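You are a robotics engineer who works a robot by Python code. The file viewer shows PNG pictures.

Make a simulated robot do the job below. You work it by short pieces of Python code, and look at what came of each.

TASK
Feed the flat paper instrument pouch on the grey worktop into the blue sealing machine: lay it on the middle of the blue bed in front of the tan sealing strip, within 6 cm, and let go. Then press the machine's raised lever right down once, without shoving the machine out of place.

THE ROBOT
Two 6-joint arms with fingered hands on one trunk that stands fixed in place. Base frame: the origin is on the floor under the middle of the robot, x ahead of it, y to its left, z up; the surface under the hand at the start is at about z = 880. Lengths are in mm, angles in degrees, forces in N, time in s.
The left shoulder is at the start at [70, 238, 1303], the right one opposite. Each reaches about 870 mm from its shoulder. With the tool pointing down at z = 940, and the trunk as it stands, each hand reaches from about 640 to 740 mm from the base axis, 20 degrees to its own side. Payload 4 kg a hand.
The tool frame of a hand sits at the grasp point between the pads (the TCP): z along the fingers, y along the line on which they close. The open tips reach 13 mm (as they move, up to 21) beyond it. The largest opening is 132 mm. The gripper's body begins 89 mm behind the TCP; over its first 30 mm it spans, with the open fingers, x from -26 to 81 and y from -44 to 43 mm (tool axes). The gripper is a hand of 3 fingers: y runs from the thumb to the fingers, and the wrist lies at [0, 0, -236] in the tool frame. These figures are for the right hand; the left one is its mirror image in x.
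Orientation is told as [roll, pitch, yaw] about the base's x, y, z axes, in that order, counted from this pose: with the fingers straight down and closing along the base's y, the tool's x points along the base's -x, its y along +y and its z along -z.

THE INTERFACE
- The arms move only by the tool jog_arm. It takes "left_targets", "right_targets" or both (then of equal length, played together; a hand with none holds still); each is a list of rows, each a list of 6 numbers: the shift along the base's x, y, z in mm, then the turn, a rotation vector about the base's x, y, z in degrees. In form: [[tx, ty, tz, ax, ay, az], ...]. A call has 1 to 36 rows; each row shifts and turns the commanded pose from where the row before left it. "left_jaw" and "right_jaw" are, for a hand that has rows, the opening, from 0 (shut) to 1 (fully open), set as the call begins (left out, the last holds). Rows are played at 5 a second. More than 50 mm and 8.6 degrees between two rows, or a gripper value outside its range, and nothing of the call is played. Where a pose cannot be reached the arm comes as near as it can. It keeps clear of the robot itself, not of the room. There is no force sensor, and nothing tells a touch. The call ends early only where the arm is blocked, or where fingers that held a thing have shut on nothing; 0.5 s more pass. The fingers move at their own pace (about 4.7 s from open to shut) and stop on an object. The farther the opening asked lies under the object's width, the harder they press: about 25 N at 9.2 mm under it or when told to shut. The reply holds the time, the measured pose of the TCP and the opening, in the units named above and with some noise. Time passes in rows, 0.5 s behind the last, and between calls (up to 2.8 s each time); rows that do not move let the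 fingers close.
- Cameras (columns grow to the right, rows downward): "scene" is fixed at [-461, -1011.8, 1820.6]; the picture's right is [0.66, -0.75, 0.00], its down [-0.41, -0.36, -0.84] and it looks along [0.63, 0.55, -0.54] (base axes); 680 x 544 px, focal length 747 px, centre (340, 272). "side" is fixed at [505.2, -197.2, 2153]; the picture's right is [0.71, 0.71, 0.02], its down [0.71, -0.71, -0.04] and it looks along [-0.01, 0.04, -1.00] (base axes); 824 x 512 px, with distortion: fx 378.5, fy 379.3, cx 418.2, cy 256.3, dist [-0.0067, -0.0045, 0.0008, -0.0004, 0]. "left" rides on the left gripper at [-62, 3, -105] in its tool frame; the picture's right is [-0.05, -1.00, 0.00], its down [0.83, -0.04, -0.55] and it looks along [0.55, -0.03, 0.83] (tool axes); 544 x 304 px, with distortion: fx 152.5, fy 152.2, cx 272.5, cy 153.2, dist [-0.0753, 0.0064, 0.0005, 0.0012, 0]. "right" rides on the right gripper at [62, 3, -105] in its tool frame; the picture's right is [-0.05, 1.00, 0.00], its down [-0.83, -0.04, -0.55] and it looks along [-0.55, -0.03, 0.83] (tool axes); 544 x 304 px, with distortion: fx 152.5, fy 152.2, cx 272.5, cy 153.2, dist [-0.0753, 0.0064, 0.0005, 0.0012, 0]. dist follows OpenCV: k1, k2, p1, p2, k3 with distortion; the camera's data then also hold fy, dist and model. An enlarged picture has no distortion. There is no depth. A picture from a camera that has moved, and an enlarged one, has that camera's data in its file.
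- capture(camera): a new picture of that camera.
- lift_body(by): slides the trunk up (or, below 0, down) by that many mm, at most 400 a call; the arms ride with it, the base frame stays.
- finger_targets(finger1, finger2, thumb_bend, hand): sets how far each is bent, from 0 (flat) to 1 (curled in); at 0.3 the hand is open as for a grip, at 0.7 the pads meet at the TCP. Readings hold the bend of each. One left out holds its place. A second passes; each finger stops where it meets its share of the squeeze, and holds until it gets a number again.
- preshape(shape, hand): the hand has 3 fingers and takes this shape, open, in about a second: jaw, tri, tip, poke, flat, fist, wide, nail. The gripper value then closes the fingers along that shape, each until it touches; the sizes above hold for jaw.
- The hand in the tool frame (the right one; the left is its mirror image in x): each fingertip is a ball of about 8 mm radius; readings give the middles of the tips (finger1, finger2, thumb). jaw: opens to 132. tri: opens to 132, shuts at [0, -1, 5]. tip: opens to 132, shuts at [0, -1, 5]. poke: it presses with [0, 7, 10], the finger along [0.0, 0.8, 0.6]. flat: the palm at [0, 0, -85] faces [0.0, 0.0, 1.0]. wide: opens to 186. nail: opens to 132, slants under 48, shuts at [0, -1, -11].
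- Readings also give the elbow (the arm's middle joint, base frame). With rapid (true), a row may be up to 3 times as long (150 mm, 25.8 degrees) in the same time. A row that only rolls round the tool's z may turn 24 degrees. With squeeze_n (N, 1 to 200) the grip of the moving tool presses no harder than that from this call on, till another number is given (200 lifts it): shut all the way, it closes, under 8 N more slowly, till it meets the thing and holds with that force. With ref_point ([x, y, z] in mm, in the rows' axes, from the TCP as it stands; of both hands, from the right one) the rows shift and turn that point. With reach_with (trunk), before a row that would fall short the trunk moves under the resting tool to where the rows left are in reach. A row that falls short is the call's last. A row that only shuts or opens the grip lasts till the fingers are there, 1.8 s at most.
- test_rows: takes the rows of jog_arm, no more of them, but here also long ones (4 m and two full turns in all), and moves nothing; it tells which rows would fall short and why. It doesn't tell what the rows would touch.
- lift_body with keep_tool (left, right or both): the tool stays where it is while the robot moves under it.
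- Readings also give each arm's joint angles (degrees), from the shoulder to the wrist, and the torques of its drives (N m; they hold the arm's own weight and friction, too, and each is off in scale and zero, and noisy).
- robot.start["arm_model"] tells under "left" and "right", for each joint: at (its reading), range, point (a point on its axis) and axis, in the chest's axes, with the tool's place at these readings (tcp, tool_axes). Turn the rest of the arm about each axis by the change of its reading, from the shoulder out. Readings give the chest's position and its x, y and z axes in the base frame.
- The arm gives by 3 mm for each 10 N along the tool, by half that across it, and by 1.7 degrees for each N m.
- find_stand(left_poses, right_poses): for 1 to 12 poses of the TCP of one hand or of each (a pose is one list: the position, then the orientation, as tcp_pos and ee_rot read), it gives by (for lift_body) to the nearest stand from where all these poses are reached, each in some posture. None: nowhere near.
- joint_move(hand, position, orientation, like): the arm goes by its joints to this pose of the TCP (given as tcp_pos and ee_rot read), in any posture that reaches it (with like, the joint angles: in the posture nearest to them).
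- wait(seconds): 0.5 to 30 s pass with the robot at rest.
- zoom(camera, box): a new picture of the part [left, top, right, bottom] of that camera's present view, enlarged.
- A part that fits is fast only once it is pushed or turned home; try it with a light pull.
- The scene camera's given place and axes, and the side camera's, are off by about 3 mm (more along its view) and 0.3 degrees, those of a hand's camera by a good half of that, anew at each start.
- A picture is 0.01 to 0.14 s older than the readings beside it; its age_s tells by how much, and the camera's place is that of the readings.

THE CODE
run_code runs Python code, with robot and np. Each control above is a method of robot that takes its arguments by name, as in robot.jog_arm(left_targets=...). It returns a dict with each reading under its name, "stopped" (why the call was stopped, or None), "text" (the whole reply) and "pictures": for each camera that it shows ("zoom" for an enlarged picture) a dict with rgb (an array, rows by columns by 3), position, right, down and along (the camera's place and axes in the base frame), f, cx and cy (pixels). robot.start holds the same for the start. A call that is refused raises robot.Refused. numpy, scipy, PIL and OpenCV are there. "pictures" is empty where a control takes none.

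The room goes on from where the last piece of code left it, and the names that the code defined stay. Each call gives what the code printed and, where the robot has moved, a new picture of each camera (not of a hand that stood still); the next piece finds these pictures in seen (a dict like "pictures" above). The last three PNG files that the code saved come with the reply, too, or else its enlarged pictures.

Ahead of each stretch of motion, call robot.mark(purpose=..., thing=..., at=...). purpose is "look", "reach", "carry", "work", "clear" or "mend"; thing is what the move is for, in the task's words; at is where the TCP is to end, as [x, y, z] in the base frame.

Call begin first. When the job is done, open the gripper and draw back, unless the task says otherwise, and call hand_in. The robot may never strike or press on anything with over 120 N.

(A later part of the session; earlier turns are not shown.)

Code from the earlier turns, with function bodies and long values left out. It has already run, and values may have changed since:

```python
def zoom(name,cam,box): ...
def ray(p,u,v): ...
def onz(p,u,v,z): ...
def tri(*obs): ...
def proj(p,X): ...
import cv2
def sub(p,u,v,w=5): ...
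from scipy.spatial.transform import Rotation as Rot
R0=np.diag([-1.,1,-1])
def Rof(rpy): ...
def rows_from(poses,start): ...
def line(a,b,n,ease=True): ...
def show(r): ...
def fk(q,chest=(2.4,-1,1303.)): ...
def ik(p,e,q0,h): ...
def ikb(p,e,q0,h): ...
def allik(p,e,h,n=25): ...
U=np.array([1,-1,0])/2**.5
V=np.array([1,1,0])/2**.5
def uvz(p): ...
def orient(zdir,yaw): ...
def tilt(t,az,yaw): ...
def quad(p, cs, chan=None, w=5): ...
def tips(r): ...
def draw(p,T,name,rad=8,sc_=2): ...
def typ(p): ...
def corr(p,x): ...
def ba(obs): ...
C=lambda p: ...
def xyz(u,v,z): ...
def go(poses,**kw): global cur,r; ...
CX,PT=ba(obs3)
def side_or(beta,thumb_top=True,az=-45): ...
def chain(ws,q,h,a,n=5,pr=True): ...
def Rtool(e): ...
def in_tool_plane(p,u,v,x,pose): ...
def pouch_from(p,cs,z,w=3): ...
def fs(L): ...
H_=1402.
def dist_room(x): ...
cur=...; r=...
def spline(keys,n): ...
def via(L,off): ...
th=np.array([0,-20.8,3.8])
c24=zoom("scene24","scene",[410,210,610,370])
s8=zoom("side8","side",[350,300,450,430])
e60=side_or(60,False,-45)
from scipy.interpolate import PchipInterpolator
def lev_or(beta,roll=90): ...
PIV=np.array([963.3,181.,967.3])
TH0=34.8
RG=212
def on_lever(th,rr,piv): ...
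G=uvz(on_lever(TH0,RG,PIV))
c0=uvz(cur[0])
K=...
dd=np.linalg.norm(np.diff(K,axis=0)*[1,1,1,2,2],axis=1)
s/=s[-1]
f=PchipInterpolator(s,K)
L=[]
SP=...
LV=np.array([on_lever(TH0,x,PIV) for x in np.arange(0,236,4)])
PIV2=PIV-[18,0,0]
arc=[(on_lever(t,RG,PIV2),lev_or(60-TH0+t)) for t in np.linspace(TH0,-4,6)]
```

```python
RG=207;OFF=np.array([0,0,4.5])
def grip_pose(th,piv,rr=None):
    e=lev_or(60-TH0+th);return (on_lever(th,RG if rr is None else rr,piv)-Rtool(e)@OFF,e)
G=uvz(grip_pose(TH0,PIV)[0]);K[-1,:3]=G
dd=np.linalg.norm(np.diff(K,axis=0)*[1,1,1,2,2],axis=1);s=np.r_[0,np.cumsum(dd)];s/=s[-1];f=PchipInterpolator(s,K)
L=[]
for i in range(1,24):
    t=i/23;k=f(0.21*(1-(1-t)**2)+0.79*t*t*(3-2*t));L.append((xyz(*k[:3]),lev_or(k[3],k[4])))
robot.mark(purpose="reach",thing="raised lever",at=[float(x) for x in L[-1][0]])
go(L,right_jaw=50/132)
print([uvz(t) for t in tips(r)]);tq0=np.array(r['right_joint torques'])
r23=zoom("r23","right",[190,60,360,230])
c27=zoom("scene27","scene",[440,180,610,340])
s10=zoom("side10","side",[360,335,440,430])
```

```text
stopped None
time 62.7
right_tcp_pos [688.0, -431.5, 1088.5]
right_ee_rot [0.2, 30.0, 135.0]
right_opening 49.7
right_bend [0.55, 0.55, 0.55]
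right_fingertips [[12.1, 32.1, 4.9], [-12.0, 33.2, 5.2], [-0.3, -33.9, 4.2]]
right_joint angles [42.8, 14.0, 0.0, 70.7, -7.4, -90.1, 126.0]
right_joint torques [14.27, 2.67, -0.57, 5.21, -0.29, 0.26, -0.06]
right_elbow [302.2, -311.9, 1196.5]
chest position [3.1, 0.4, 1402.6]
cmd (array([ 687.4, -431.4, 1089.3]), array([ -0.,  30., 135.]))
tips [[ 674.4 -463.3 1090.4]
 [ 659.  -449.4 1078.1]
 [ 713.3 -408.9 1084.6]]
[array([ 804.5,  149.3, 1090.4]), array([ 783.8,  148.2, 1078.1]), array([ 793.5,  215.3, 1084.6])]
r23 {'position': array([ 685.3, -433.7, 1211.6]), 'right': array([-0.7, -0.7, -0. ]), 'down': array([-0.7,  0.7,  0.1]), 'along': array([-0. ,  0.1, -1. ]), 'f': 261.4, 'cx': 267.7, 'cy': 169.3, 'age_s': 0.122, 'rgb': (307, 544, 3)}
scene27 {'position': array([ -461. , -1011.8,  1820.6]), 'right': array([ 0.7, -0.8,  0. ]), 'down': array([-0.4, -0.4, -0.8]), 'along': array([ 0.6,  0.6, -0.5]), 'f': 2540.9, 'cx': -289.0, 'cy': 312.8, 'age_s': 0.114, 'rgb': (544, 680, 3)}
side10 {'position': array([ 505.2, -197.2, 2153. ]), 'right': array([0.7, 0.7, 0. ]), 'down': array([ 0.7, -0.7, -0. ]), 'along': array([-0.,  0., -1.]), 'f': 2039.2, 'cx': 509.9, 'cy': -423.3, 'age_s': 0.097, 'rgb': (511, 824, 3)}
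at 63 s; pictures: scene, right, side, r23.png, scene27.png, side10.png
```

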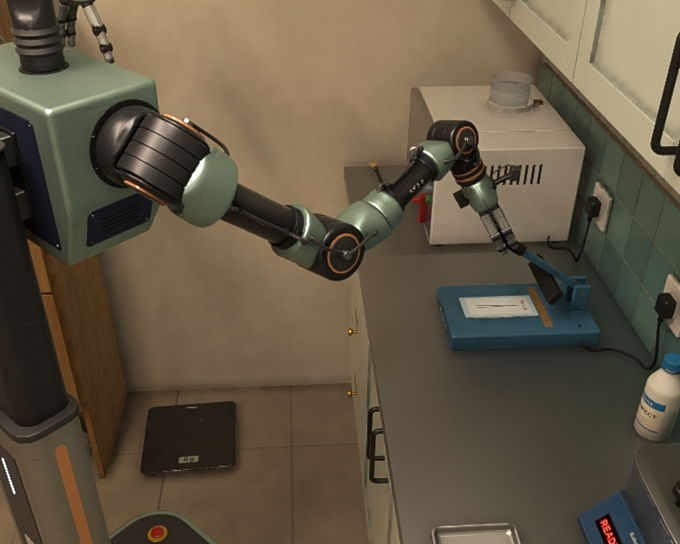

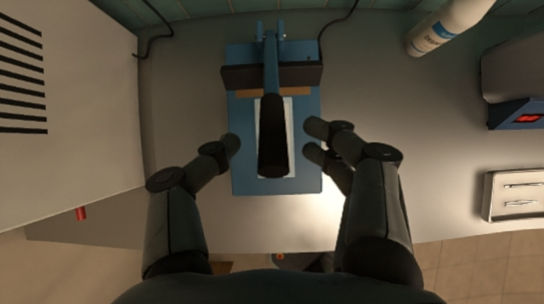

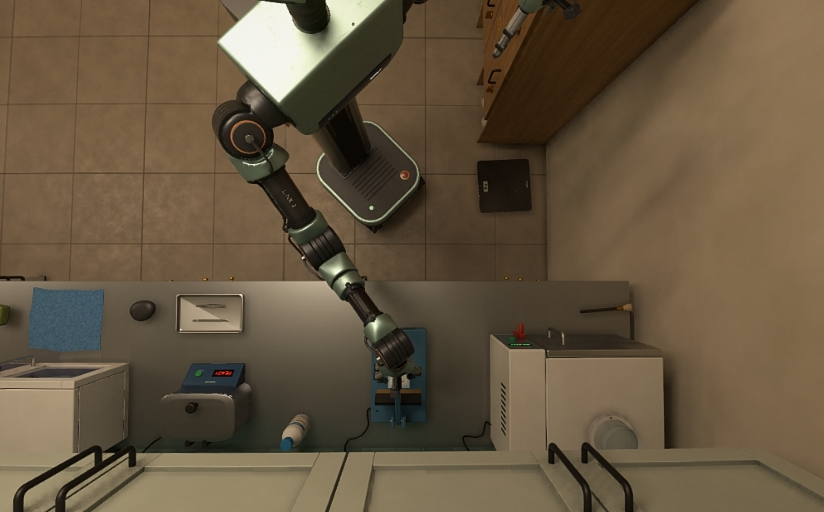

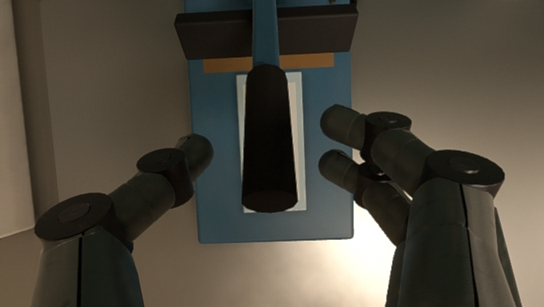

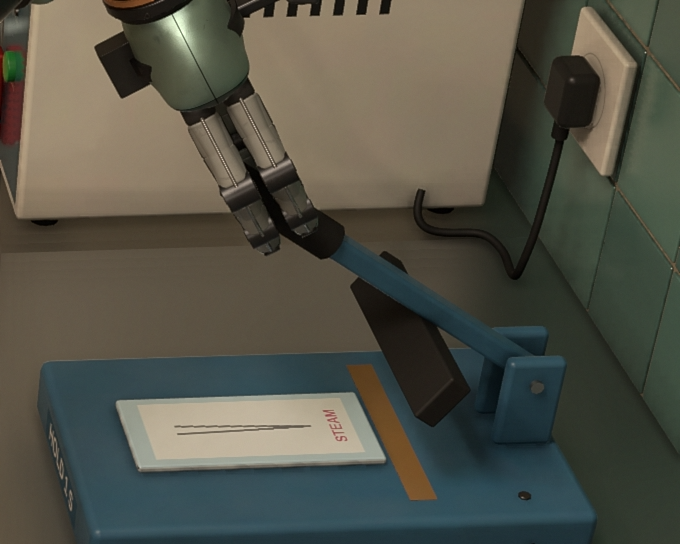

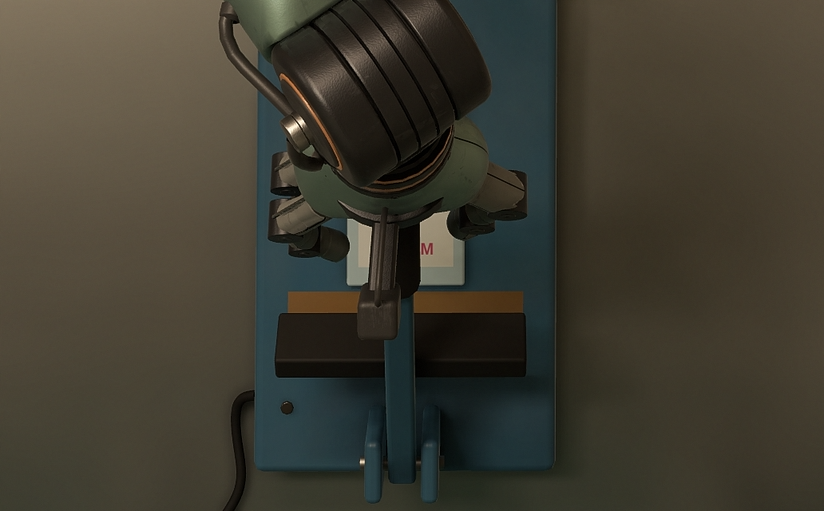

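```python
go([cur],right_jaw=0.0,squeeze_n=25)
print([uvz(t) for t in tips(r)])
r24=zoom("r24","right",[190,0,360,200])
if 12<r['right_opening']<28:
    robot.mark(purpose="mend",thing="blue sealing machine",at=[float(x) for x in cur[0]-20*U])
    go([(cur[0]-d*U,cur[1]) for d in (1,3.5,6.5,9.5,12,13)])
    print([uvz(t) for t in tips(r)])
r25=zoom("r25","right",[190,0,360,200])
c28=zoom("scene28","scene",[410,210,610,370])
s11=zoom("side11","side",[350,300,450,430])
```

```text
stopped None
time 64.8
right_tcp_pos [688.1, -431.5, 1088.0]
right_ee_rot [0.2, 30.0, 135.0]
right_opening 17.6
right_bend [0.66, 0.66, 0.65]
right_fingertips [[11.8, 14.1, 4.4], [-11.1, 15.8, 5.5], [-0.1, -17.1, 4.3]]
right_joint angles [42.6, 14.1, 0.0, 71.0, -7.4, -90.2, 126.0]
right_joint torques [14.44, 3.4, -0.52, 5.1, -0.51, -0.07, -0.06]
right_elbow [301.4, -317.0, 1192.5]
chest position [2.6, -0.1, 1402.4]
cmd (array([ 687.4, -431.4, 1089.3]), array([ -0.,  30., 135.]))
tips [[ 686.9 -450.2 1090.1]
 [ 672.  -437.8 1077.7]
 [ 701.7 -420.9 1084.2]]
[array([ 804.1,  167.3, 1090.1]), array([ 784.8,  165.6, 1077.7]), array([ 793.8,  198.5, 1084.2])]
r24 {'position': array([ 685.4, -433.6, 1211.1]), 'right': array([-0.7, -0.7, -0. ]), 'down': array([-0.7,  0.7,  0.1]), 'along': array([-0. ,  0.1, -1. ]), 'f': 212.2, 'cx': 268.5, 'cy': 239.9, 'age_s': 0.123, 'rgb': (307, 544, 3)}
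stopped None
time 66.4
right_tcp_pos [679.1, -423.8, 1087.0]
right_ee_rot [0.1, 30.0, 135.2]
right_opening 16.6
right_bend [0.66, 0.65, 0.65]
right_fingertips [[12.3, 15.4, 3.4], [-11.1, 15.8, 5.5], [0.0, -16.2, 4.1]]
right_joint angles [40.5, 13.5, 0.0, 74.8, -7.9, -91.8, 126.4]
right_joint torques [14.85, 1.05, -0.36, 5.57, 0.16, -0.61, -0.04]
right_elbow [295.9, -311.8, 1186.6]
chest position [5.7, -1.4, 1401.8]
cmd (array([ 678.2, -422.2, 1089.3]), array([ -0.,  30., 135.]))
tips [[ 677.  -443.4 1090.2]
 [ 663.1 -430.2 1076.7]
 [ 692.  -413.8 1083.4]]
[array([ 792.3,  165.2, 1090.2]), array([ 773. ,  164.7, 1076.7]), array([ 781.9,  196.7, 1083.4])]
r25 {'position': array([ 677. , -427.7, 1208.3]), 'right': array([-0.7, -0.7, -0. ]), 'down': array([-0.7,  0.7,  0.1]), 'along': array([-0. ,  0.1, -1. ]), 'f': 212.2, 'cx': 268.5, 'cy': 239.9, 'age_s': 0.106, 'rgb': (307, 544, 3)}
scene28 {'position': array([ -461. , -1011.8,  1820.6]), 'right': array([ 0.7, -0.8,  0. ]), 'down': array([-0.4, -0.4, -0.8]), 'along': array([ 0.6,  0.6, -0.5]), 'f': 2540.9, 'cx': -238.0, 'cy': 210.8, 'age_s': 0.098, 'rgb': (544, 680, 3)}
side11 {'position': array([ 505.2, -197.2, 2153. ]), 'right': array([0.7, 0.7, 0. ]), 'down': array([ 0.7, -0.7, -0. ]), 'along': array([-0.,  0., -1.]), 'f': 1489.3, 'cx': 483.4, 'cy': -171.6, 'age_s': 0.115, 'rgb': (511, 824, 3)}
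at 66 s; pictures: scene, right, side, r25.png, scene28.png, side11.png
```

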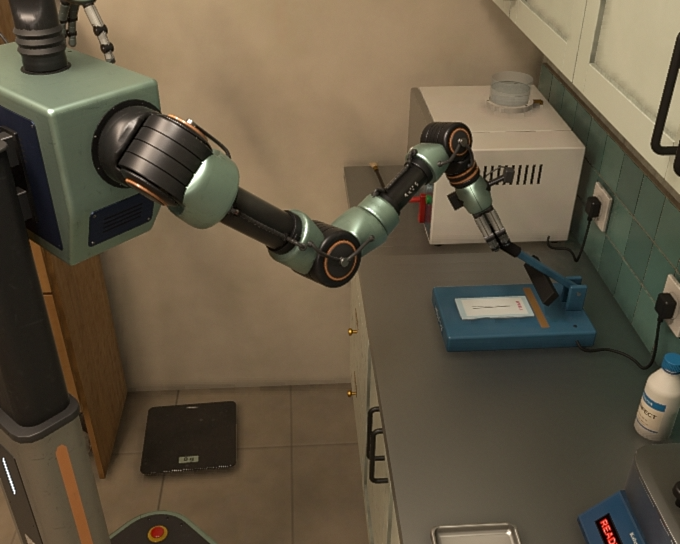

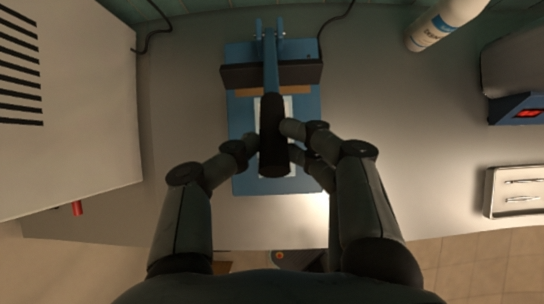

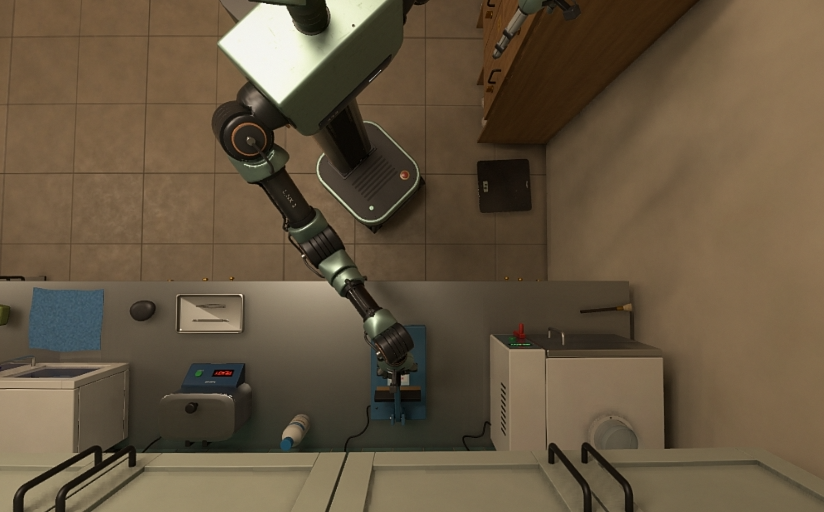

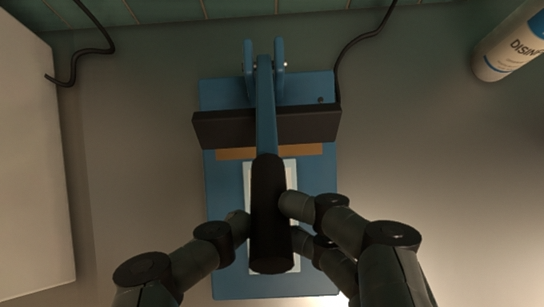

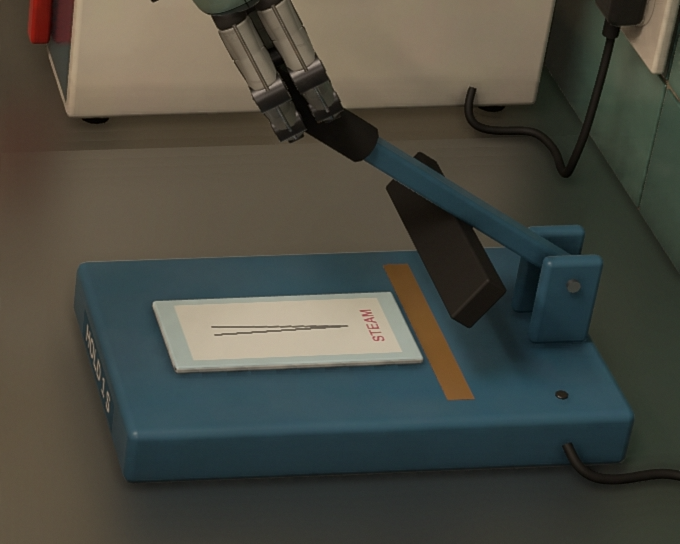

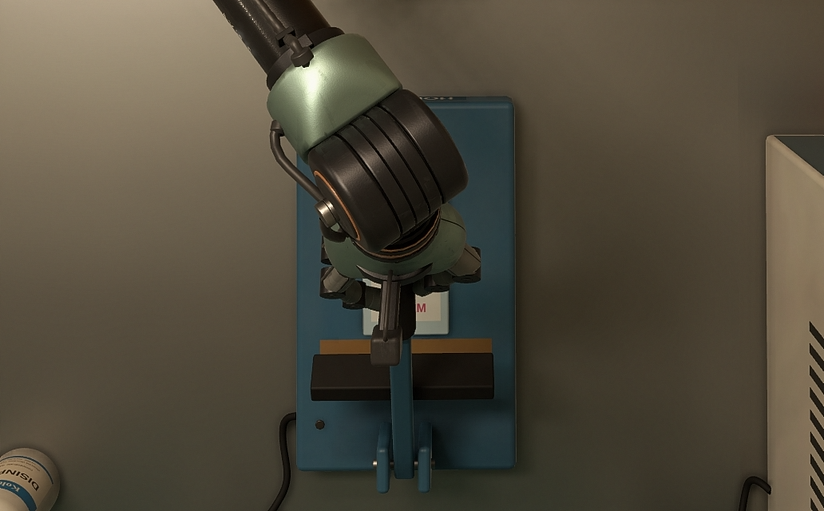

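```python
robot.mark(purpose="mend",thing="blue sealing machine",at=[float(x) for x in cur[0]-9*U])
go([(cur[0]-d*U+V*d/9*1.5,cur[1]) for d in (1,3.5,6,8,9)])
c29=zoom("scene29","scene",[410,210,610,370])
s12=zoom("side12","side",[350,300,450,430])
def track(p0,p1,u,v,w=14,s=45):
    a=p0['rgb'][int(v)-w:int(v)+w+1,int(u)-w:int(u)+w+1]
    y0,x0=max(0,int(v)-w-s),max(0,int(u)-w-s);b=p1['rgb'][y0:int(v)+w+s+1,x0:int(u)+w+s+1]
    m=cv2.matchTemplate(b,a,cv2.TM_CCOEFF_NORMED);y,x=np.unravel_index(m.argmax(),m.shape)
    return x0+x+w+u-int(u),y0+y+w+v-int(v)
REF={'led':[(320.5,435.5),(575.5,393.5)],'pivL':[(375,475.5),(589,285)],'sFL':[(321,351),(461,398)],'sFR':[(493,350),(398,263)]}
def machine(s_,c_,names=REF):
    out={}
    for n in names:
        a_,b_=REF[n];x,e=tri((C(s_),*track(s8,s_,*a_)),(C(c_),*track(c24,c_,*b_)));out[n]=uvz(x);print(n,uvz(x),'from start',uvz(x)-uvz(PT[n]),e)
    return out
mm=machine(s12,c29)
```

```text
stopped None
time 67.6
right_tcp_pos [675.0, -418.5, 1087.3]
right_ee_rot [0.2, 30.0, 135.2]
right_opening 16.7
right_bend [0.66, 0.65, 0.65]
right_fingertips [[12.3, 15.4, 3.4], [-11.1, 15.8, 5.5], [0.5, -15.9, 3.0]]
right_joint angles [39.4, 13.0, 0.0, 76.8, -8.5, -92.8, 126.6]
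right_joint torques [14.82, 0.43, -0.54, 6.59, 0.45, -0.71, -0.02]
right_elbow [292.3, -309.1, 1179.6]
chest position [6.6, -1.6, 1402.0]
cmd (array([ 672.9, -414.8, 1089.3]), array([ -0.,  30., 135.]))
tips [[ 672.9 -438.1 1090.6]
 [ 659.  -424.9 1077. ]
 [ 687.6 -408.6 1084.9]]
scene29 {'position': array([ -461. , -1011.8,  1820.6]), 'right': array([ 0.7, -0.8,  0. ]), 'down': array([-0.4, -0.4, -0.8]), 'along': array([ 0.6,  0.6, -0.5]), 'f': 2540.9, 'cx': -238.0, 'cy': 210.8, 'age_s': 0.115, 'rgb': (544, 680, 3)}
side12 {'position': array([ 505.2, -197.2, 2153. ]), 'right': array([0.7, 0.7, 0. ]), 'down': array([ 0.7, -0.7, -0. ]), 'along': array([-0.,  0., -1.]), 'f': 1489.3, 'cx': 483.4, 'cy': -171.6, 'age_s': 0.098, 'rgb': (511, 824, 3)}
led [932.8 109.9 922.9] from start [2.9 0.  0.3] [0.1, 0.1]
pivL [947.7 156.5 967.5] from start [ 2.7 -0.2  0.4] [0.2, 0.2]
sFL [863.8 109.2 922.4] from start [ 1.7 -0.  -1.1] [0.5, 0.5]
sFR [864.1 249.6 922.3] from start [ 1.6  0.5 -1.3] [0.7, 0.7]
at 68 s; pictures: scene, right, side, scene29.png, side12.png
```

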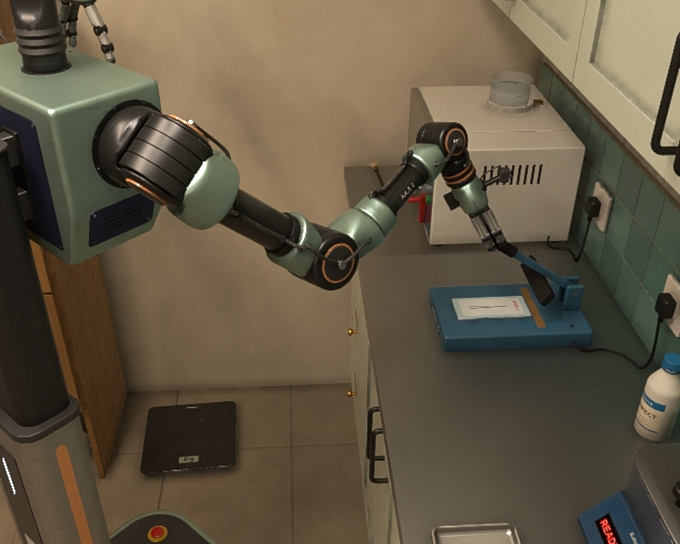

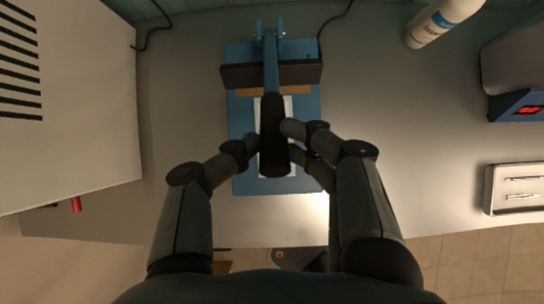

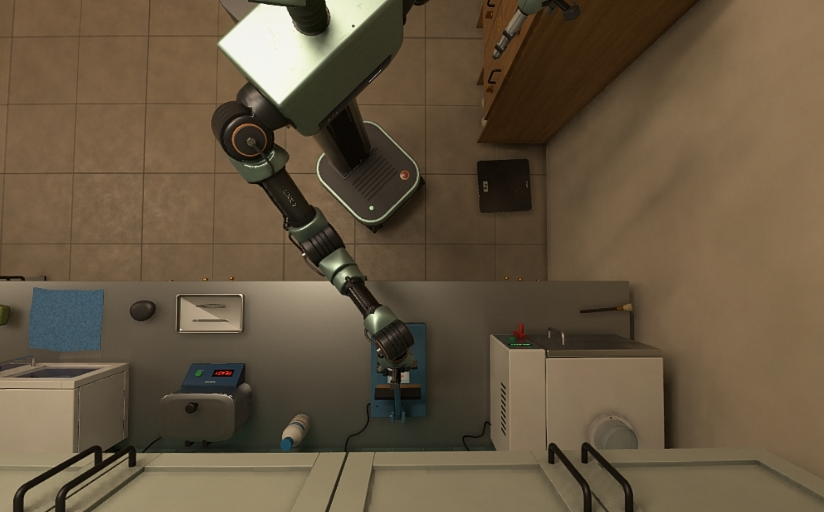

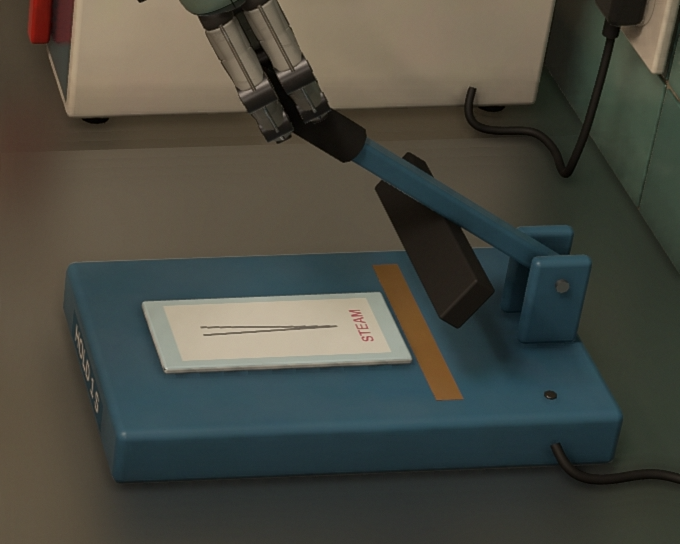

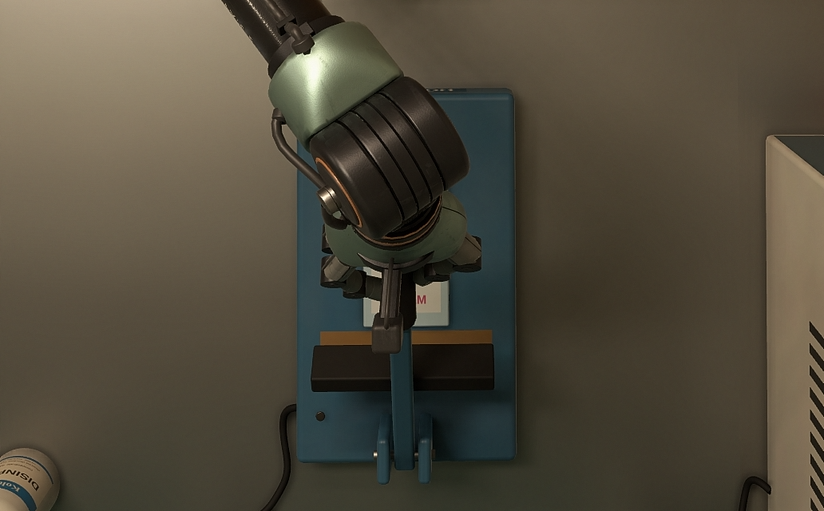

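```python
PIV=np.array([947.3,181.,967.3]);RG=208
bc=uvz(cur[0]+Rtool(cur[1])@OFF);r0=np.hypot(PIV[0]-bc[0],bc[2]-PIV[2]);t0=np.degrees(np.arctan2(bc[2]-PIV[2],PIV[0]-bc[0]));print(bc,r0,t0)
def arc_pose(th,rr=208,v=181.,db=0):
    e=lev_or(60-34.5+th+db);return (on_lever(th,rr,[PIV[0],v,PIV[2]])-Rtool(e)@OFF,e)
L=[]
for i in range(1,14):
    t=i/13;s=t*t*(3-2*t);w=max(0,1-i/3)
    L.append(arc_pose(t0+(4-t0)*s,208+(r0-208)*w,181+(bc[1]-181)*w,(34.5-t0)*w))
t=robot.test_rows(right_targets=rows_from(L+[arc_pose(-4)],cur));print(t['text'])
robot.mark(purpose="work",thing="raised lever",at=[float(x) for x in arc_pose(0)[0]])
go(L);print([uvz(t) for t in tips(r)])
r26=zoom("r26","right",[190,0,360,200])
c30=zoom("scene30","scene",[410,210,610,370])
s13=zoom("side13","side",[350,300,450,430])
mm=machine(s13,c30,['led','pivL'])
```

```text
[ 771.3  182.5 1085.4] 211.95455794931203 33.874304369046015
every row is in reach
right fingertips at the last pose, as now bent (base frame): [[643.0, -408.0, 964.0], [637.0, -403.0, 942.0], [661.0, -382.0, 954.0]]
stopped None
time 70.5
right_tcp_pos [647.7, -392.5, 987.2]
right_ee_rot [0.4, 60.5, 135.1]
right_opening 16.6
right_bend [0.66, 0.65, 0.65]
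right_fingertips [[12.3, 15.4, 3.4], [-11.1, 15.8, 5.5], [0.5, -15.9, 3.0]]
right_joint angles [15.6, 1.3, 0.0, 80.2, -47.0, -55.8, 148.3]
right_joint torques [8.19, -0.94, -0.64, 3.95, 0.08, 0.07, -0.02]
right_elbow [186.3, -245.4, 1101.6]
chest position [2.7, 0.3, 1402.5]
cmd (array([ 648.3, -392.4,  984. ]), array([  0. ,  60.5, 135. ]))
tips [[ 643.1 -409.7  996.3]
 [ 636.  -403.2  974.9]
 [ 661.  -383.3  986.1]]
[array([744.5, 165. , 996.3]), array([734.8, 164.6, 974.9]), array([738.5, 196.3, 986.1])]
r26 {'position': array([ 602.6, -352.7, 1091.7]), 'right': array([-0.7, -0.7, -0. ]), 'down': array([-0.6,  0.7, -0.5]), 'along': array([ 0.3, -0.3, -0.9]), 'f': 212.2, 'cx': 268.5, 'cy': 239.9, 'age_s': 0.124, 'rgb': (307, 544, 3)}
scene30 {'position': array([ -461. , -1011.8,  1820.6]), 'right': array([ 0.7, -0.8,  0. ]), 'down': array([-0.4, -0.4, -0.8]), 'along': array([ 0.6,  0.6, -0.5]), 'f': 2540.9, 'cx': -238.0, 'cy': 210.8, 'age_s': 0.115, 'rgb': (544, 680, 3)}
side13 {'position': array([ 505.2, -197.2, 2153. ]), 'right': array([0.7, 0.7, 0. ]), 'down': array([ 0.7, -0.7, -0. ]), 'along': array([-0.,  0., -1.]), 'f': 1489.3, 'cx': 483.4, 'cy': -171.6, 'age_s': 0.099, 'rgb': (511, 824, 3)}
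led [932.5 110.  923. ] from start [2.6 0.1 0.3] [0.2, 0.2]
pivL [947.3 156.5 967.4] from start [ 2.3 -0.3  0.3] [0.5, 0.5]
at 71 s; pictures: scene, right, side, r26.png, scene30.png, side13.png
```

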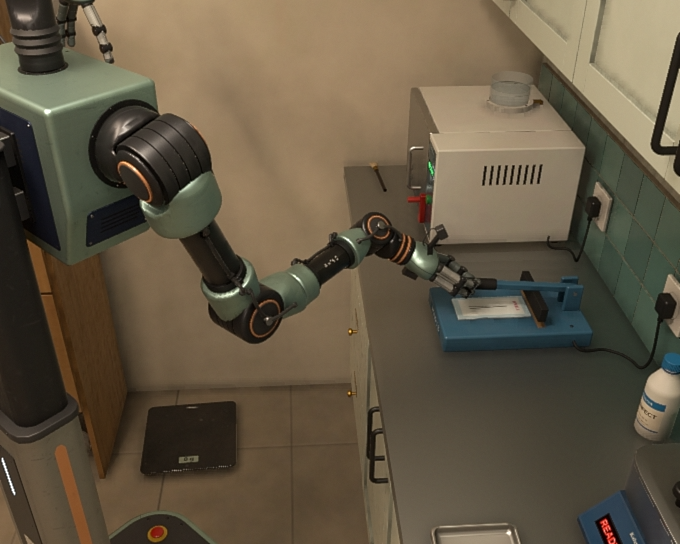

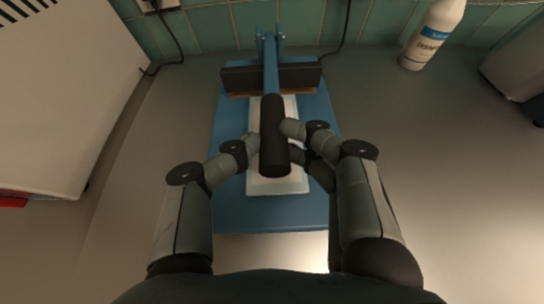

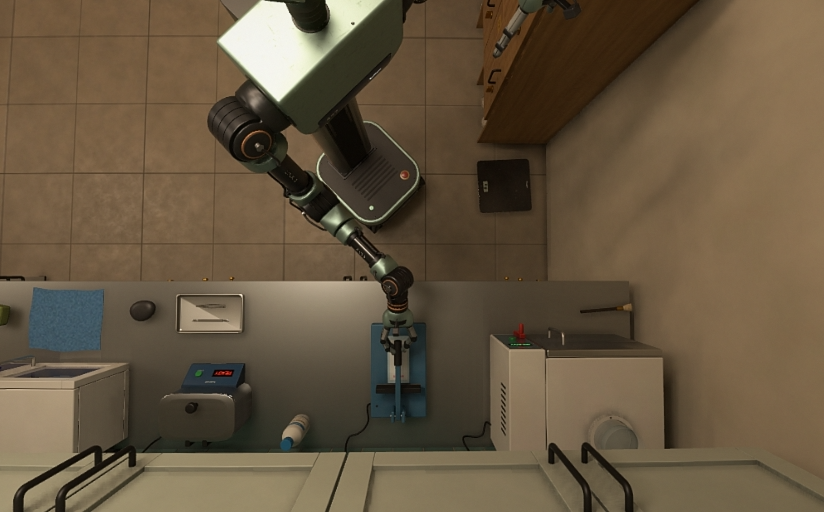

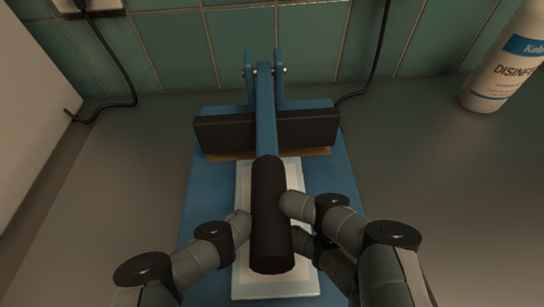

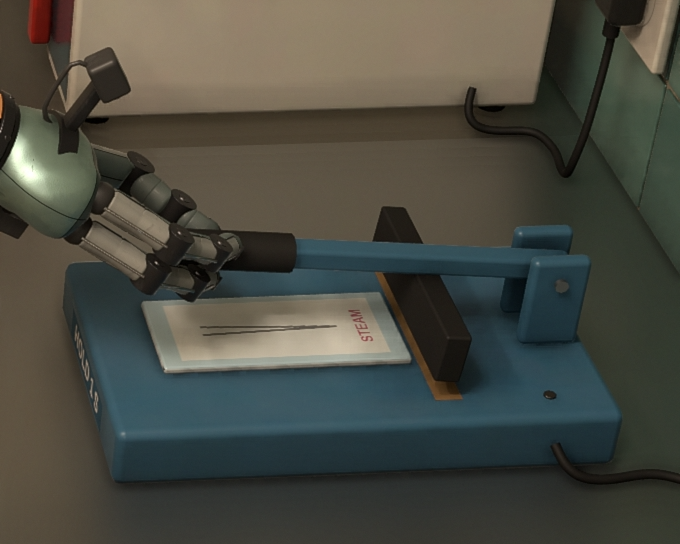

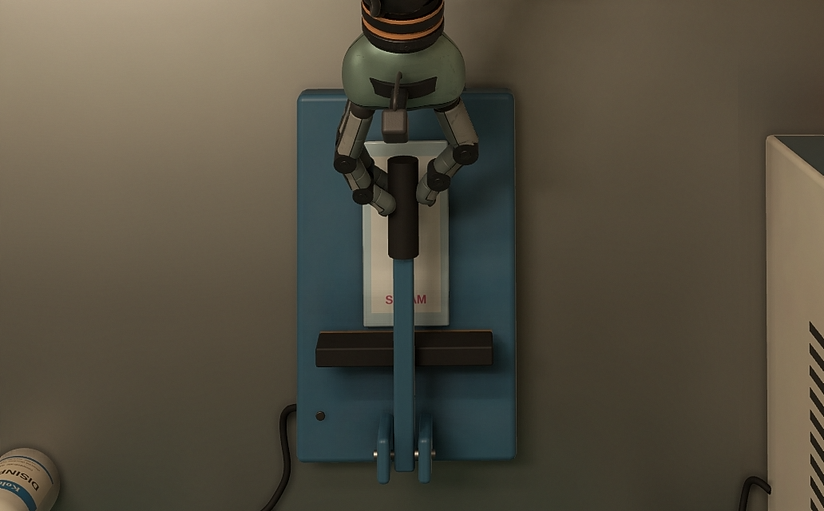

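```python
robot.mark(purpose="work",thing="raised lever",at=[float(x) for x in arc_pose(0)[0]])
L=[arc_pose(t) for t in (3,1.5,0,-1.2,-2)]
go(L+[L[-1]]*5);print([uvz(t) for t in tips(r)])
r27=zoom("r27","right",[205,30,340,130])
c31=zoom("scene31","scene",[410,210,610,370])
c32=zoom("scene32","scene",[515,280,595,344])
```

```text
stopped None
time 72.6
right_tcp_pos [646.7, -392.1, 966.1]
right_ee_rot [0.1, 66.7, 135.0]
right_opening 16.6
right_bend [0.66, 0.65, 0.65]
right_fingertips [[12.3, 15.4, 3.4], [-11.1, 15.8, 5.5], [0.5, -15.9, 3.0]]
right_joint angles [14.3, 0.2, 0.0, 74.0, -59.7, -48.5, 160.4]
right_joint torques [8.46, -0.95, -0.54, 3.32, 0.1, 0.09, -0.05]
right_elbow [176.7, -237.7, 1099.8]
chest position [2.0, 1.4, 1402.0]
cmd (array([ 647.9, -391.9,  961.8]), array([  0. ,  66.5, 135. ]))
tips [[ 641.4 -408.6  976.1]
 [ 636.  -403.7  953.7]
 [ 660.  -383.   965.4]]
[array([742.5, 164.6, 976.1]), array([735.2, 164.2, 953.7]), array([737.5, 195.9, 965.4])]
r27 {'position': array([ 592.7, -344. , 1063.7]), 'right': array([-0.7, -0.7, -0. ]), 'down': array([-0.6,  0.6, -0.5]), 'along': array([ 0.4, -0.4, -0.8]), 'f': 427.8, 'cx': 272.6, 'cy': 372.4, 'age_s': 0.091, 'rgb': (307, 544, 3)}
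scene31 {'position': array([ -461. , -1011.8,  1820.6]), 'right': array([ 0.7, -0.8,  0. ]), 'down': array([-0.4, -0.4, -0.8]), 'along': array([ 0.6,  0.6, -0.5]), 'f': 2540.9, 'cx': -238.0, 'cy': 210.8, 'age_s': 0.116, 'rgb': (544, 680, 3)}
scene32 {'position': array([ -461. , -1011.8,  1820.6]), 'right': array([ 0.7, -0.8,  0. ]), 'down': array([-0.4, -0.4, -0.8]), 'along': array([ 0.6,  0.6, -0.5]), 'f': 6352.2, 'cx': -1487.5, 'cy': -68.0, 'age_s': 0.116, 'rgb': (544, 680, 3)}
at 73 s; pictures: scene, right, side, r27.png, scene31.png, scene32.png
```

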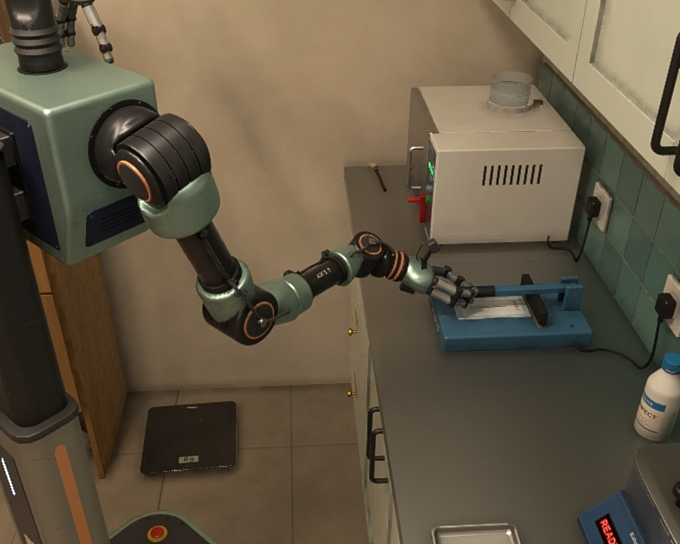

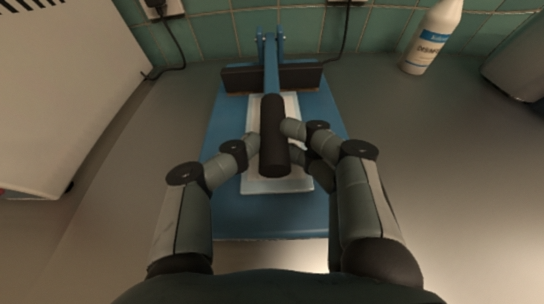

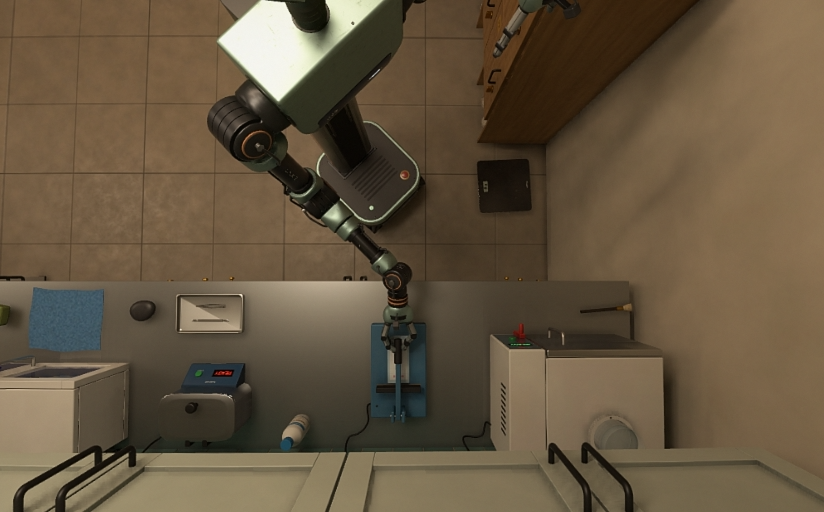

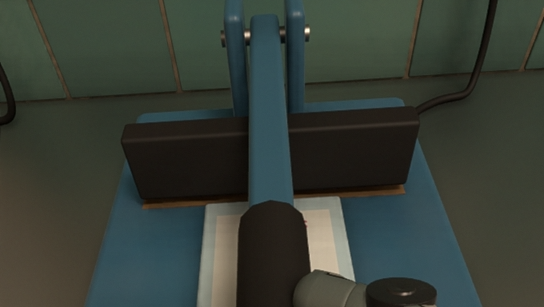

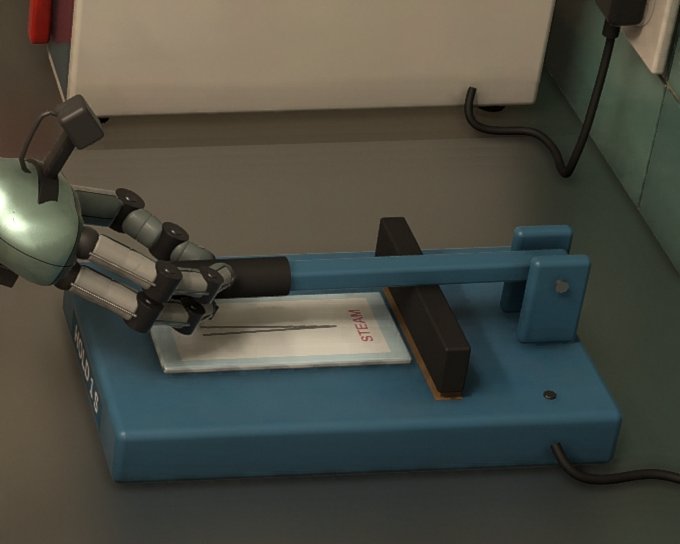

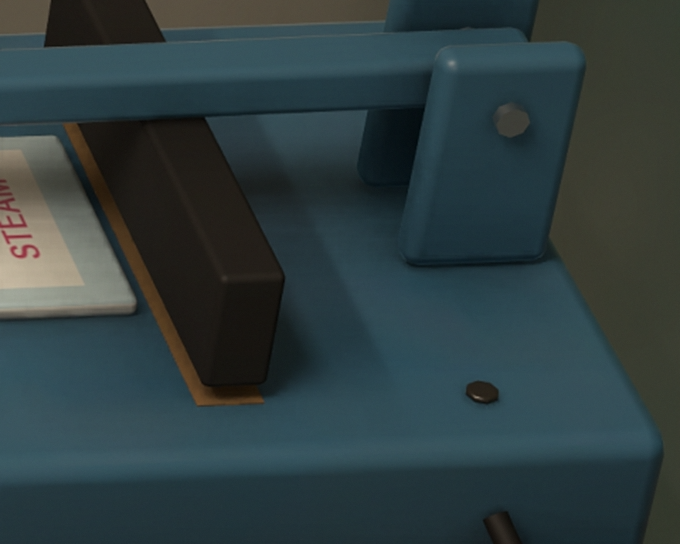

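```python
tqa=np.array(r['right_joint torques']);thc=-2
for i in range(3):
    thc-=1.4
    go([arc_pose(thc+0.7,db=(-2-thc)*0.5),arc_pose(thc,db=(-2-thc)*0.5)])
    dt=np.array(r['right_joint torques'])-tqa;lag=r['right_tcp_pos'][2]-cur[0][2]
    print('dtq',dt.round(2).tolist(),'lag',lag)
    if dt[0]<-2.5 or lag>7.5: break
c33=zoom("scene33","scene",[410,230,610,370])
c34=zoom("scene34","scene",[515,280,595,344])
```

```text
stopped None
time 73.3
right_tcp_pos [647.4, -391.6, 960.0]
right_ee_rot [0.6, 67.6, 135.5]
right_opening 16.6
right_bend [0.66, 0.65, 0.65]
right_fingertips [[12.3, 15.4, 3.4], [-11.1, 15.8, 5.5], [0.5, -15.9, 3.0]]
right_joint angles [14.5, 0.0, 0.0, 72.1, -62.7, -47.7, 163.2]
right_joint torques [8.17, -0.81, -0.55, 3.72, 0.05, 0.13, -0.04]
right_elbow [178.2, -236.5, 1101.0]
chest position [2.0, 1.5, 1402.0]
cmd (array([ 648.1, -392.1,  956.7]), array([  0. ,  67.2, 135. ]))
tips [[ 642.1 -408.   970.1]
 [ 636.8 -403.4  947.7]
 [ 660.7 -382.5  959.3]]
dtq [-0.29, 0.14, -0.01, 0.4, -0.05, 0.04, 0.01] lag 3.291905564765557
stopped None
time 74.0
right_tcp_pos [648.1, -392.6, 956.5]
right_ee_rot [0.8, 68.2, 135.5]
right_opening 16.6
right_bend [0.66, 0.65, 0.65]
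right_fingertips [[12.3, 15.4, 3.4], [-11.1, 15.8, 5.5], [0.5, -15.9, 3.0]]
right_joint angles [14.7, -0.1, 0.0, 70.6, -64.5, -47.2, 165.2]
right_joint torques [7.61, -1.38, -0.44, 2.1, 0.46, 0.1, -0.04]
right_elbow [180.6, -234.4, 1100.9]
chest position [1.7, 1.7, 1402.1]
cmd (array([ 648.3, -392.3,  951.6]), array([  0. ,  67.9, 135. ]))
tips [[ 642.6 -408.9  966.7]
 [ 637.5 -404.5  944.2]
 [ 661.5 -383.5  955.8]]
dtq [-0.85, -0.43, 0.1, -1.22, 0.36, 0.01, 0.01] lag 4.911982228994475
stopped None
time 74.8
right_tcp_pos [648.2, -392.5, 956.0]
right_ee_rot [0.0, 69.4, 135.0]
right_opening 16.6
right_bend [0.66, 0.65, 0.65]
right_fingertips [[11.3, 14.8, 5.2], [-11.1, 15.8, 5.5], [0.5, -15.9, 3.0]]
right_joint angles [14.8, -0.2, 0.0, 69.3, -67.2, -46.0, 168.0]
right_joint torques [4.37, -1.99, -0.55, 0.06, 1.44, 0.24, 0.01]
right_elbow [180.5, -236.1, 1099.6]
chest position [-1.2, 2.0, 1401.8]
cmd (array([ 648.6, -392.7,  946.5]), array([  0. ,  68.6, 135. ]))
tips [[ 644.  -409.2  964.7]
 [ 637.9 -404.6  943.7]
 [ 661.6 -383.4  955.4]]
dtq [-4.09, -1.04, -0.01, -3.26, 1.34, 0.15, 0.06] lag 9.521920457333522
scene33 {'position': array([ -461. , -1011.8,  1820.6]), 'right': array([ 0.7, -0.8,  0. ]), 'down': array([-0.4, -0.4, -0.8]), 'along': array([ 0.6,  0.6, -0.5]), 'f': 2540.9, 'cx': -238.0, 'cy': 176.8, 'age_s': 0.099, 'rgb': (544, 680, 3)}
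scene34 {'position': array([ -461. , -1011.8,  1820.6]), 'right': array([ 0.7, -0.8,  0. ]), 'down': array([-0.4, -0.4, -0.8]), 'along': array([ 0.6,  0.6, -0.5]), 'f': 6352.2, 'cx': -1487.5, 'cy': -68.0, 'age_s': 0.099, 'rgb': (544, 680, 3)}
at 75 s; pictures: scene, right, side, scene33.png, scene34.png
```

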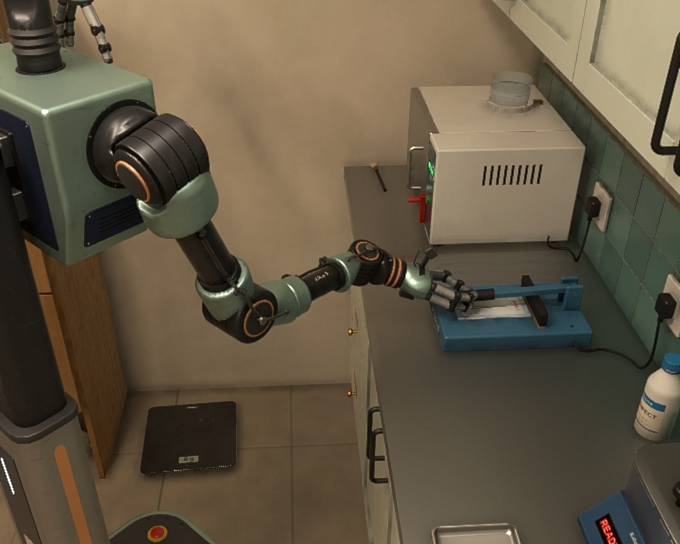

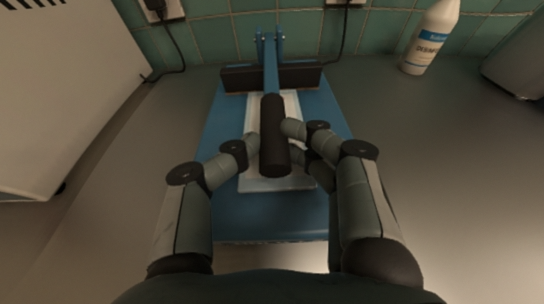

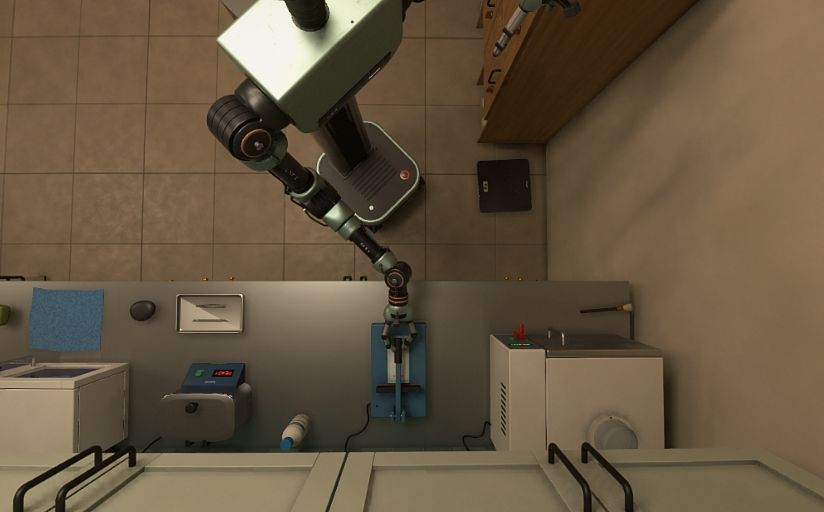

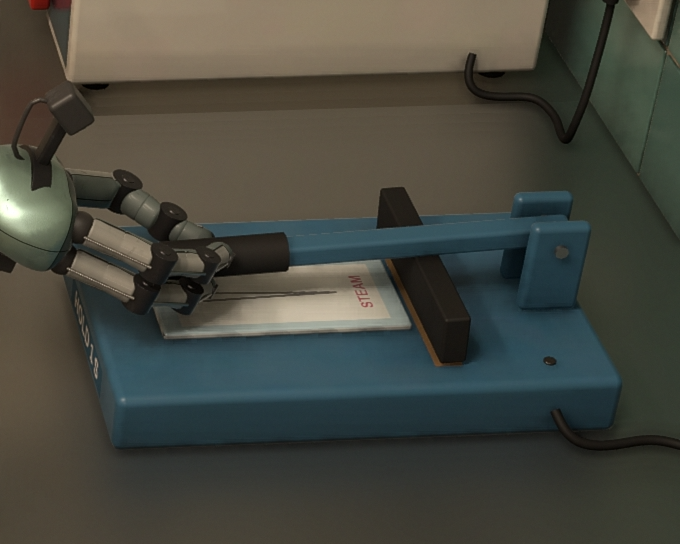

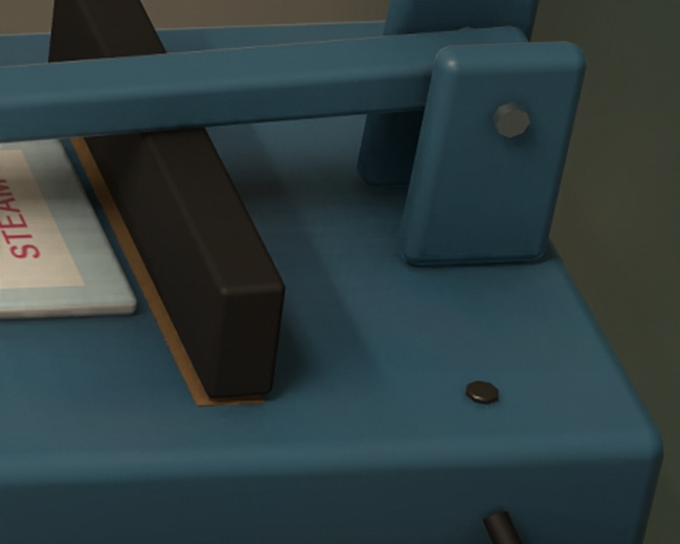

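```python
r=robot.wait(seconds=1.5);show(r)
c35=zoom("scene35","scene",[515,280,595,344])
c36=zoom("scene36","scene",[415,265,495,335])
s14=zoom("side14","side",[350,300,450,430])
```

```text
stopped None
time 76.3
right_tcp_pos [648.2, -392.5, 956.0]
right_ee_rot [-0.3, 69.4, 134.6]
right_opening 16.6
right_bend [0.66, 0.65, 0.65]
right_fingertips [[11.3, 14.8, 5.2], [-11.1, 15.8, 5.5], [0.5, -15.9, 3.0]]
right_joint angles [14.9, -0.2, 0.0, 69.3, -67.0, -46.2, 168.0]
right_joint torques [3.73, -2.82, -0.22, -0.37, 1.58, 0.25, 0.0]
right_elbow [180.5, -236.1, 1099.6]
chest position [-1.2, 2.0, 1401.7]
scene35 {'position': array([ -461. , -1011.8,  1820.6]), 'right': array([ 0.7, -0.8,  0. ]), 'down': array([-0.4, -0.4, -0.8]), 'along': array([ 0.6,  0.6, -0.5]), 'f': 6352.2, 'cx': -1487.5, 'cy': -68.0, 'age_s': 0.1, 'rgb': (544, 680, 3)}
scene36 {'position': array([ -461. , -1011.8,  1820.6]), 'right': array([ 0.7, -0.8,  0. ]), 'down': array([-0.4, -0.4, -0.8]), 'along': array([ 0.6,  0.6, -0.5]), 'f': 5807.7, 'cx': -553.7, 'cy': 54.4, 'age_s': 0.1, 'rgb': (544, 680, 3)}
side14 {'position': array([ 505.2, -197.2, 2153. ]), 'right': array([0.7, 0.7, 0. ]), 'down': array([ 0.7, -0.7, -0. ]), 'along': array([-0.,  0., -1.]), 'f': 1489.3, 'cx': 483.4, 'cy': -171.6, 'age_s': 0.117, 'rgb': (511, 824, 3)}
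at 76 s; pictures: scene, side, scene35.png, scene36.png, side14.png
```

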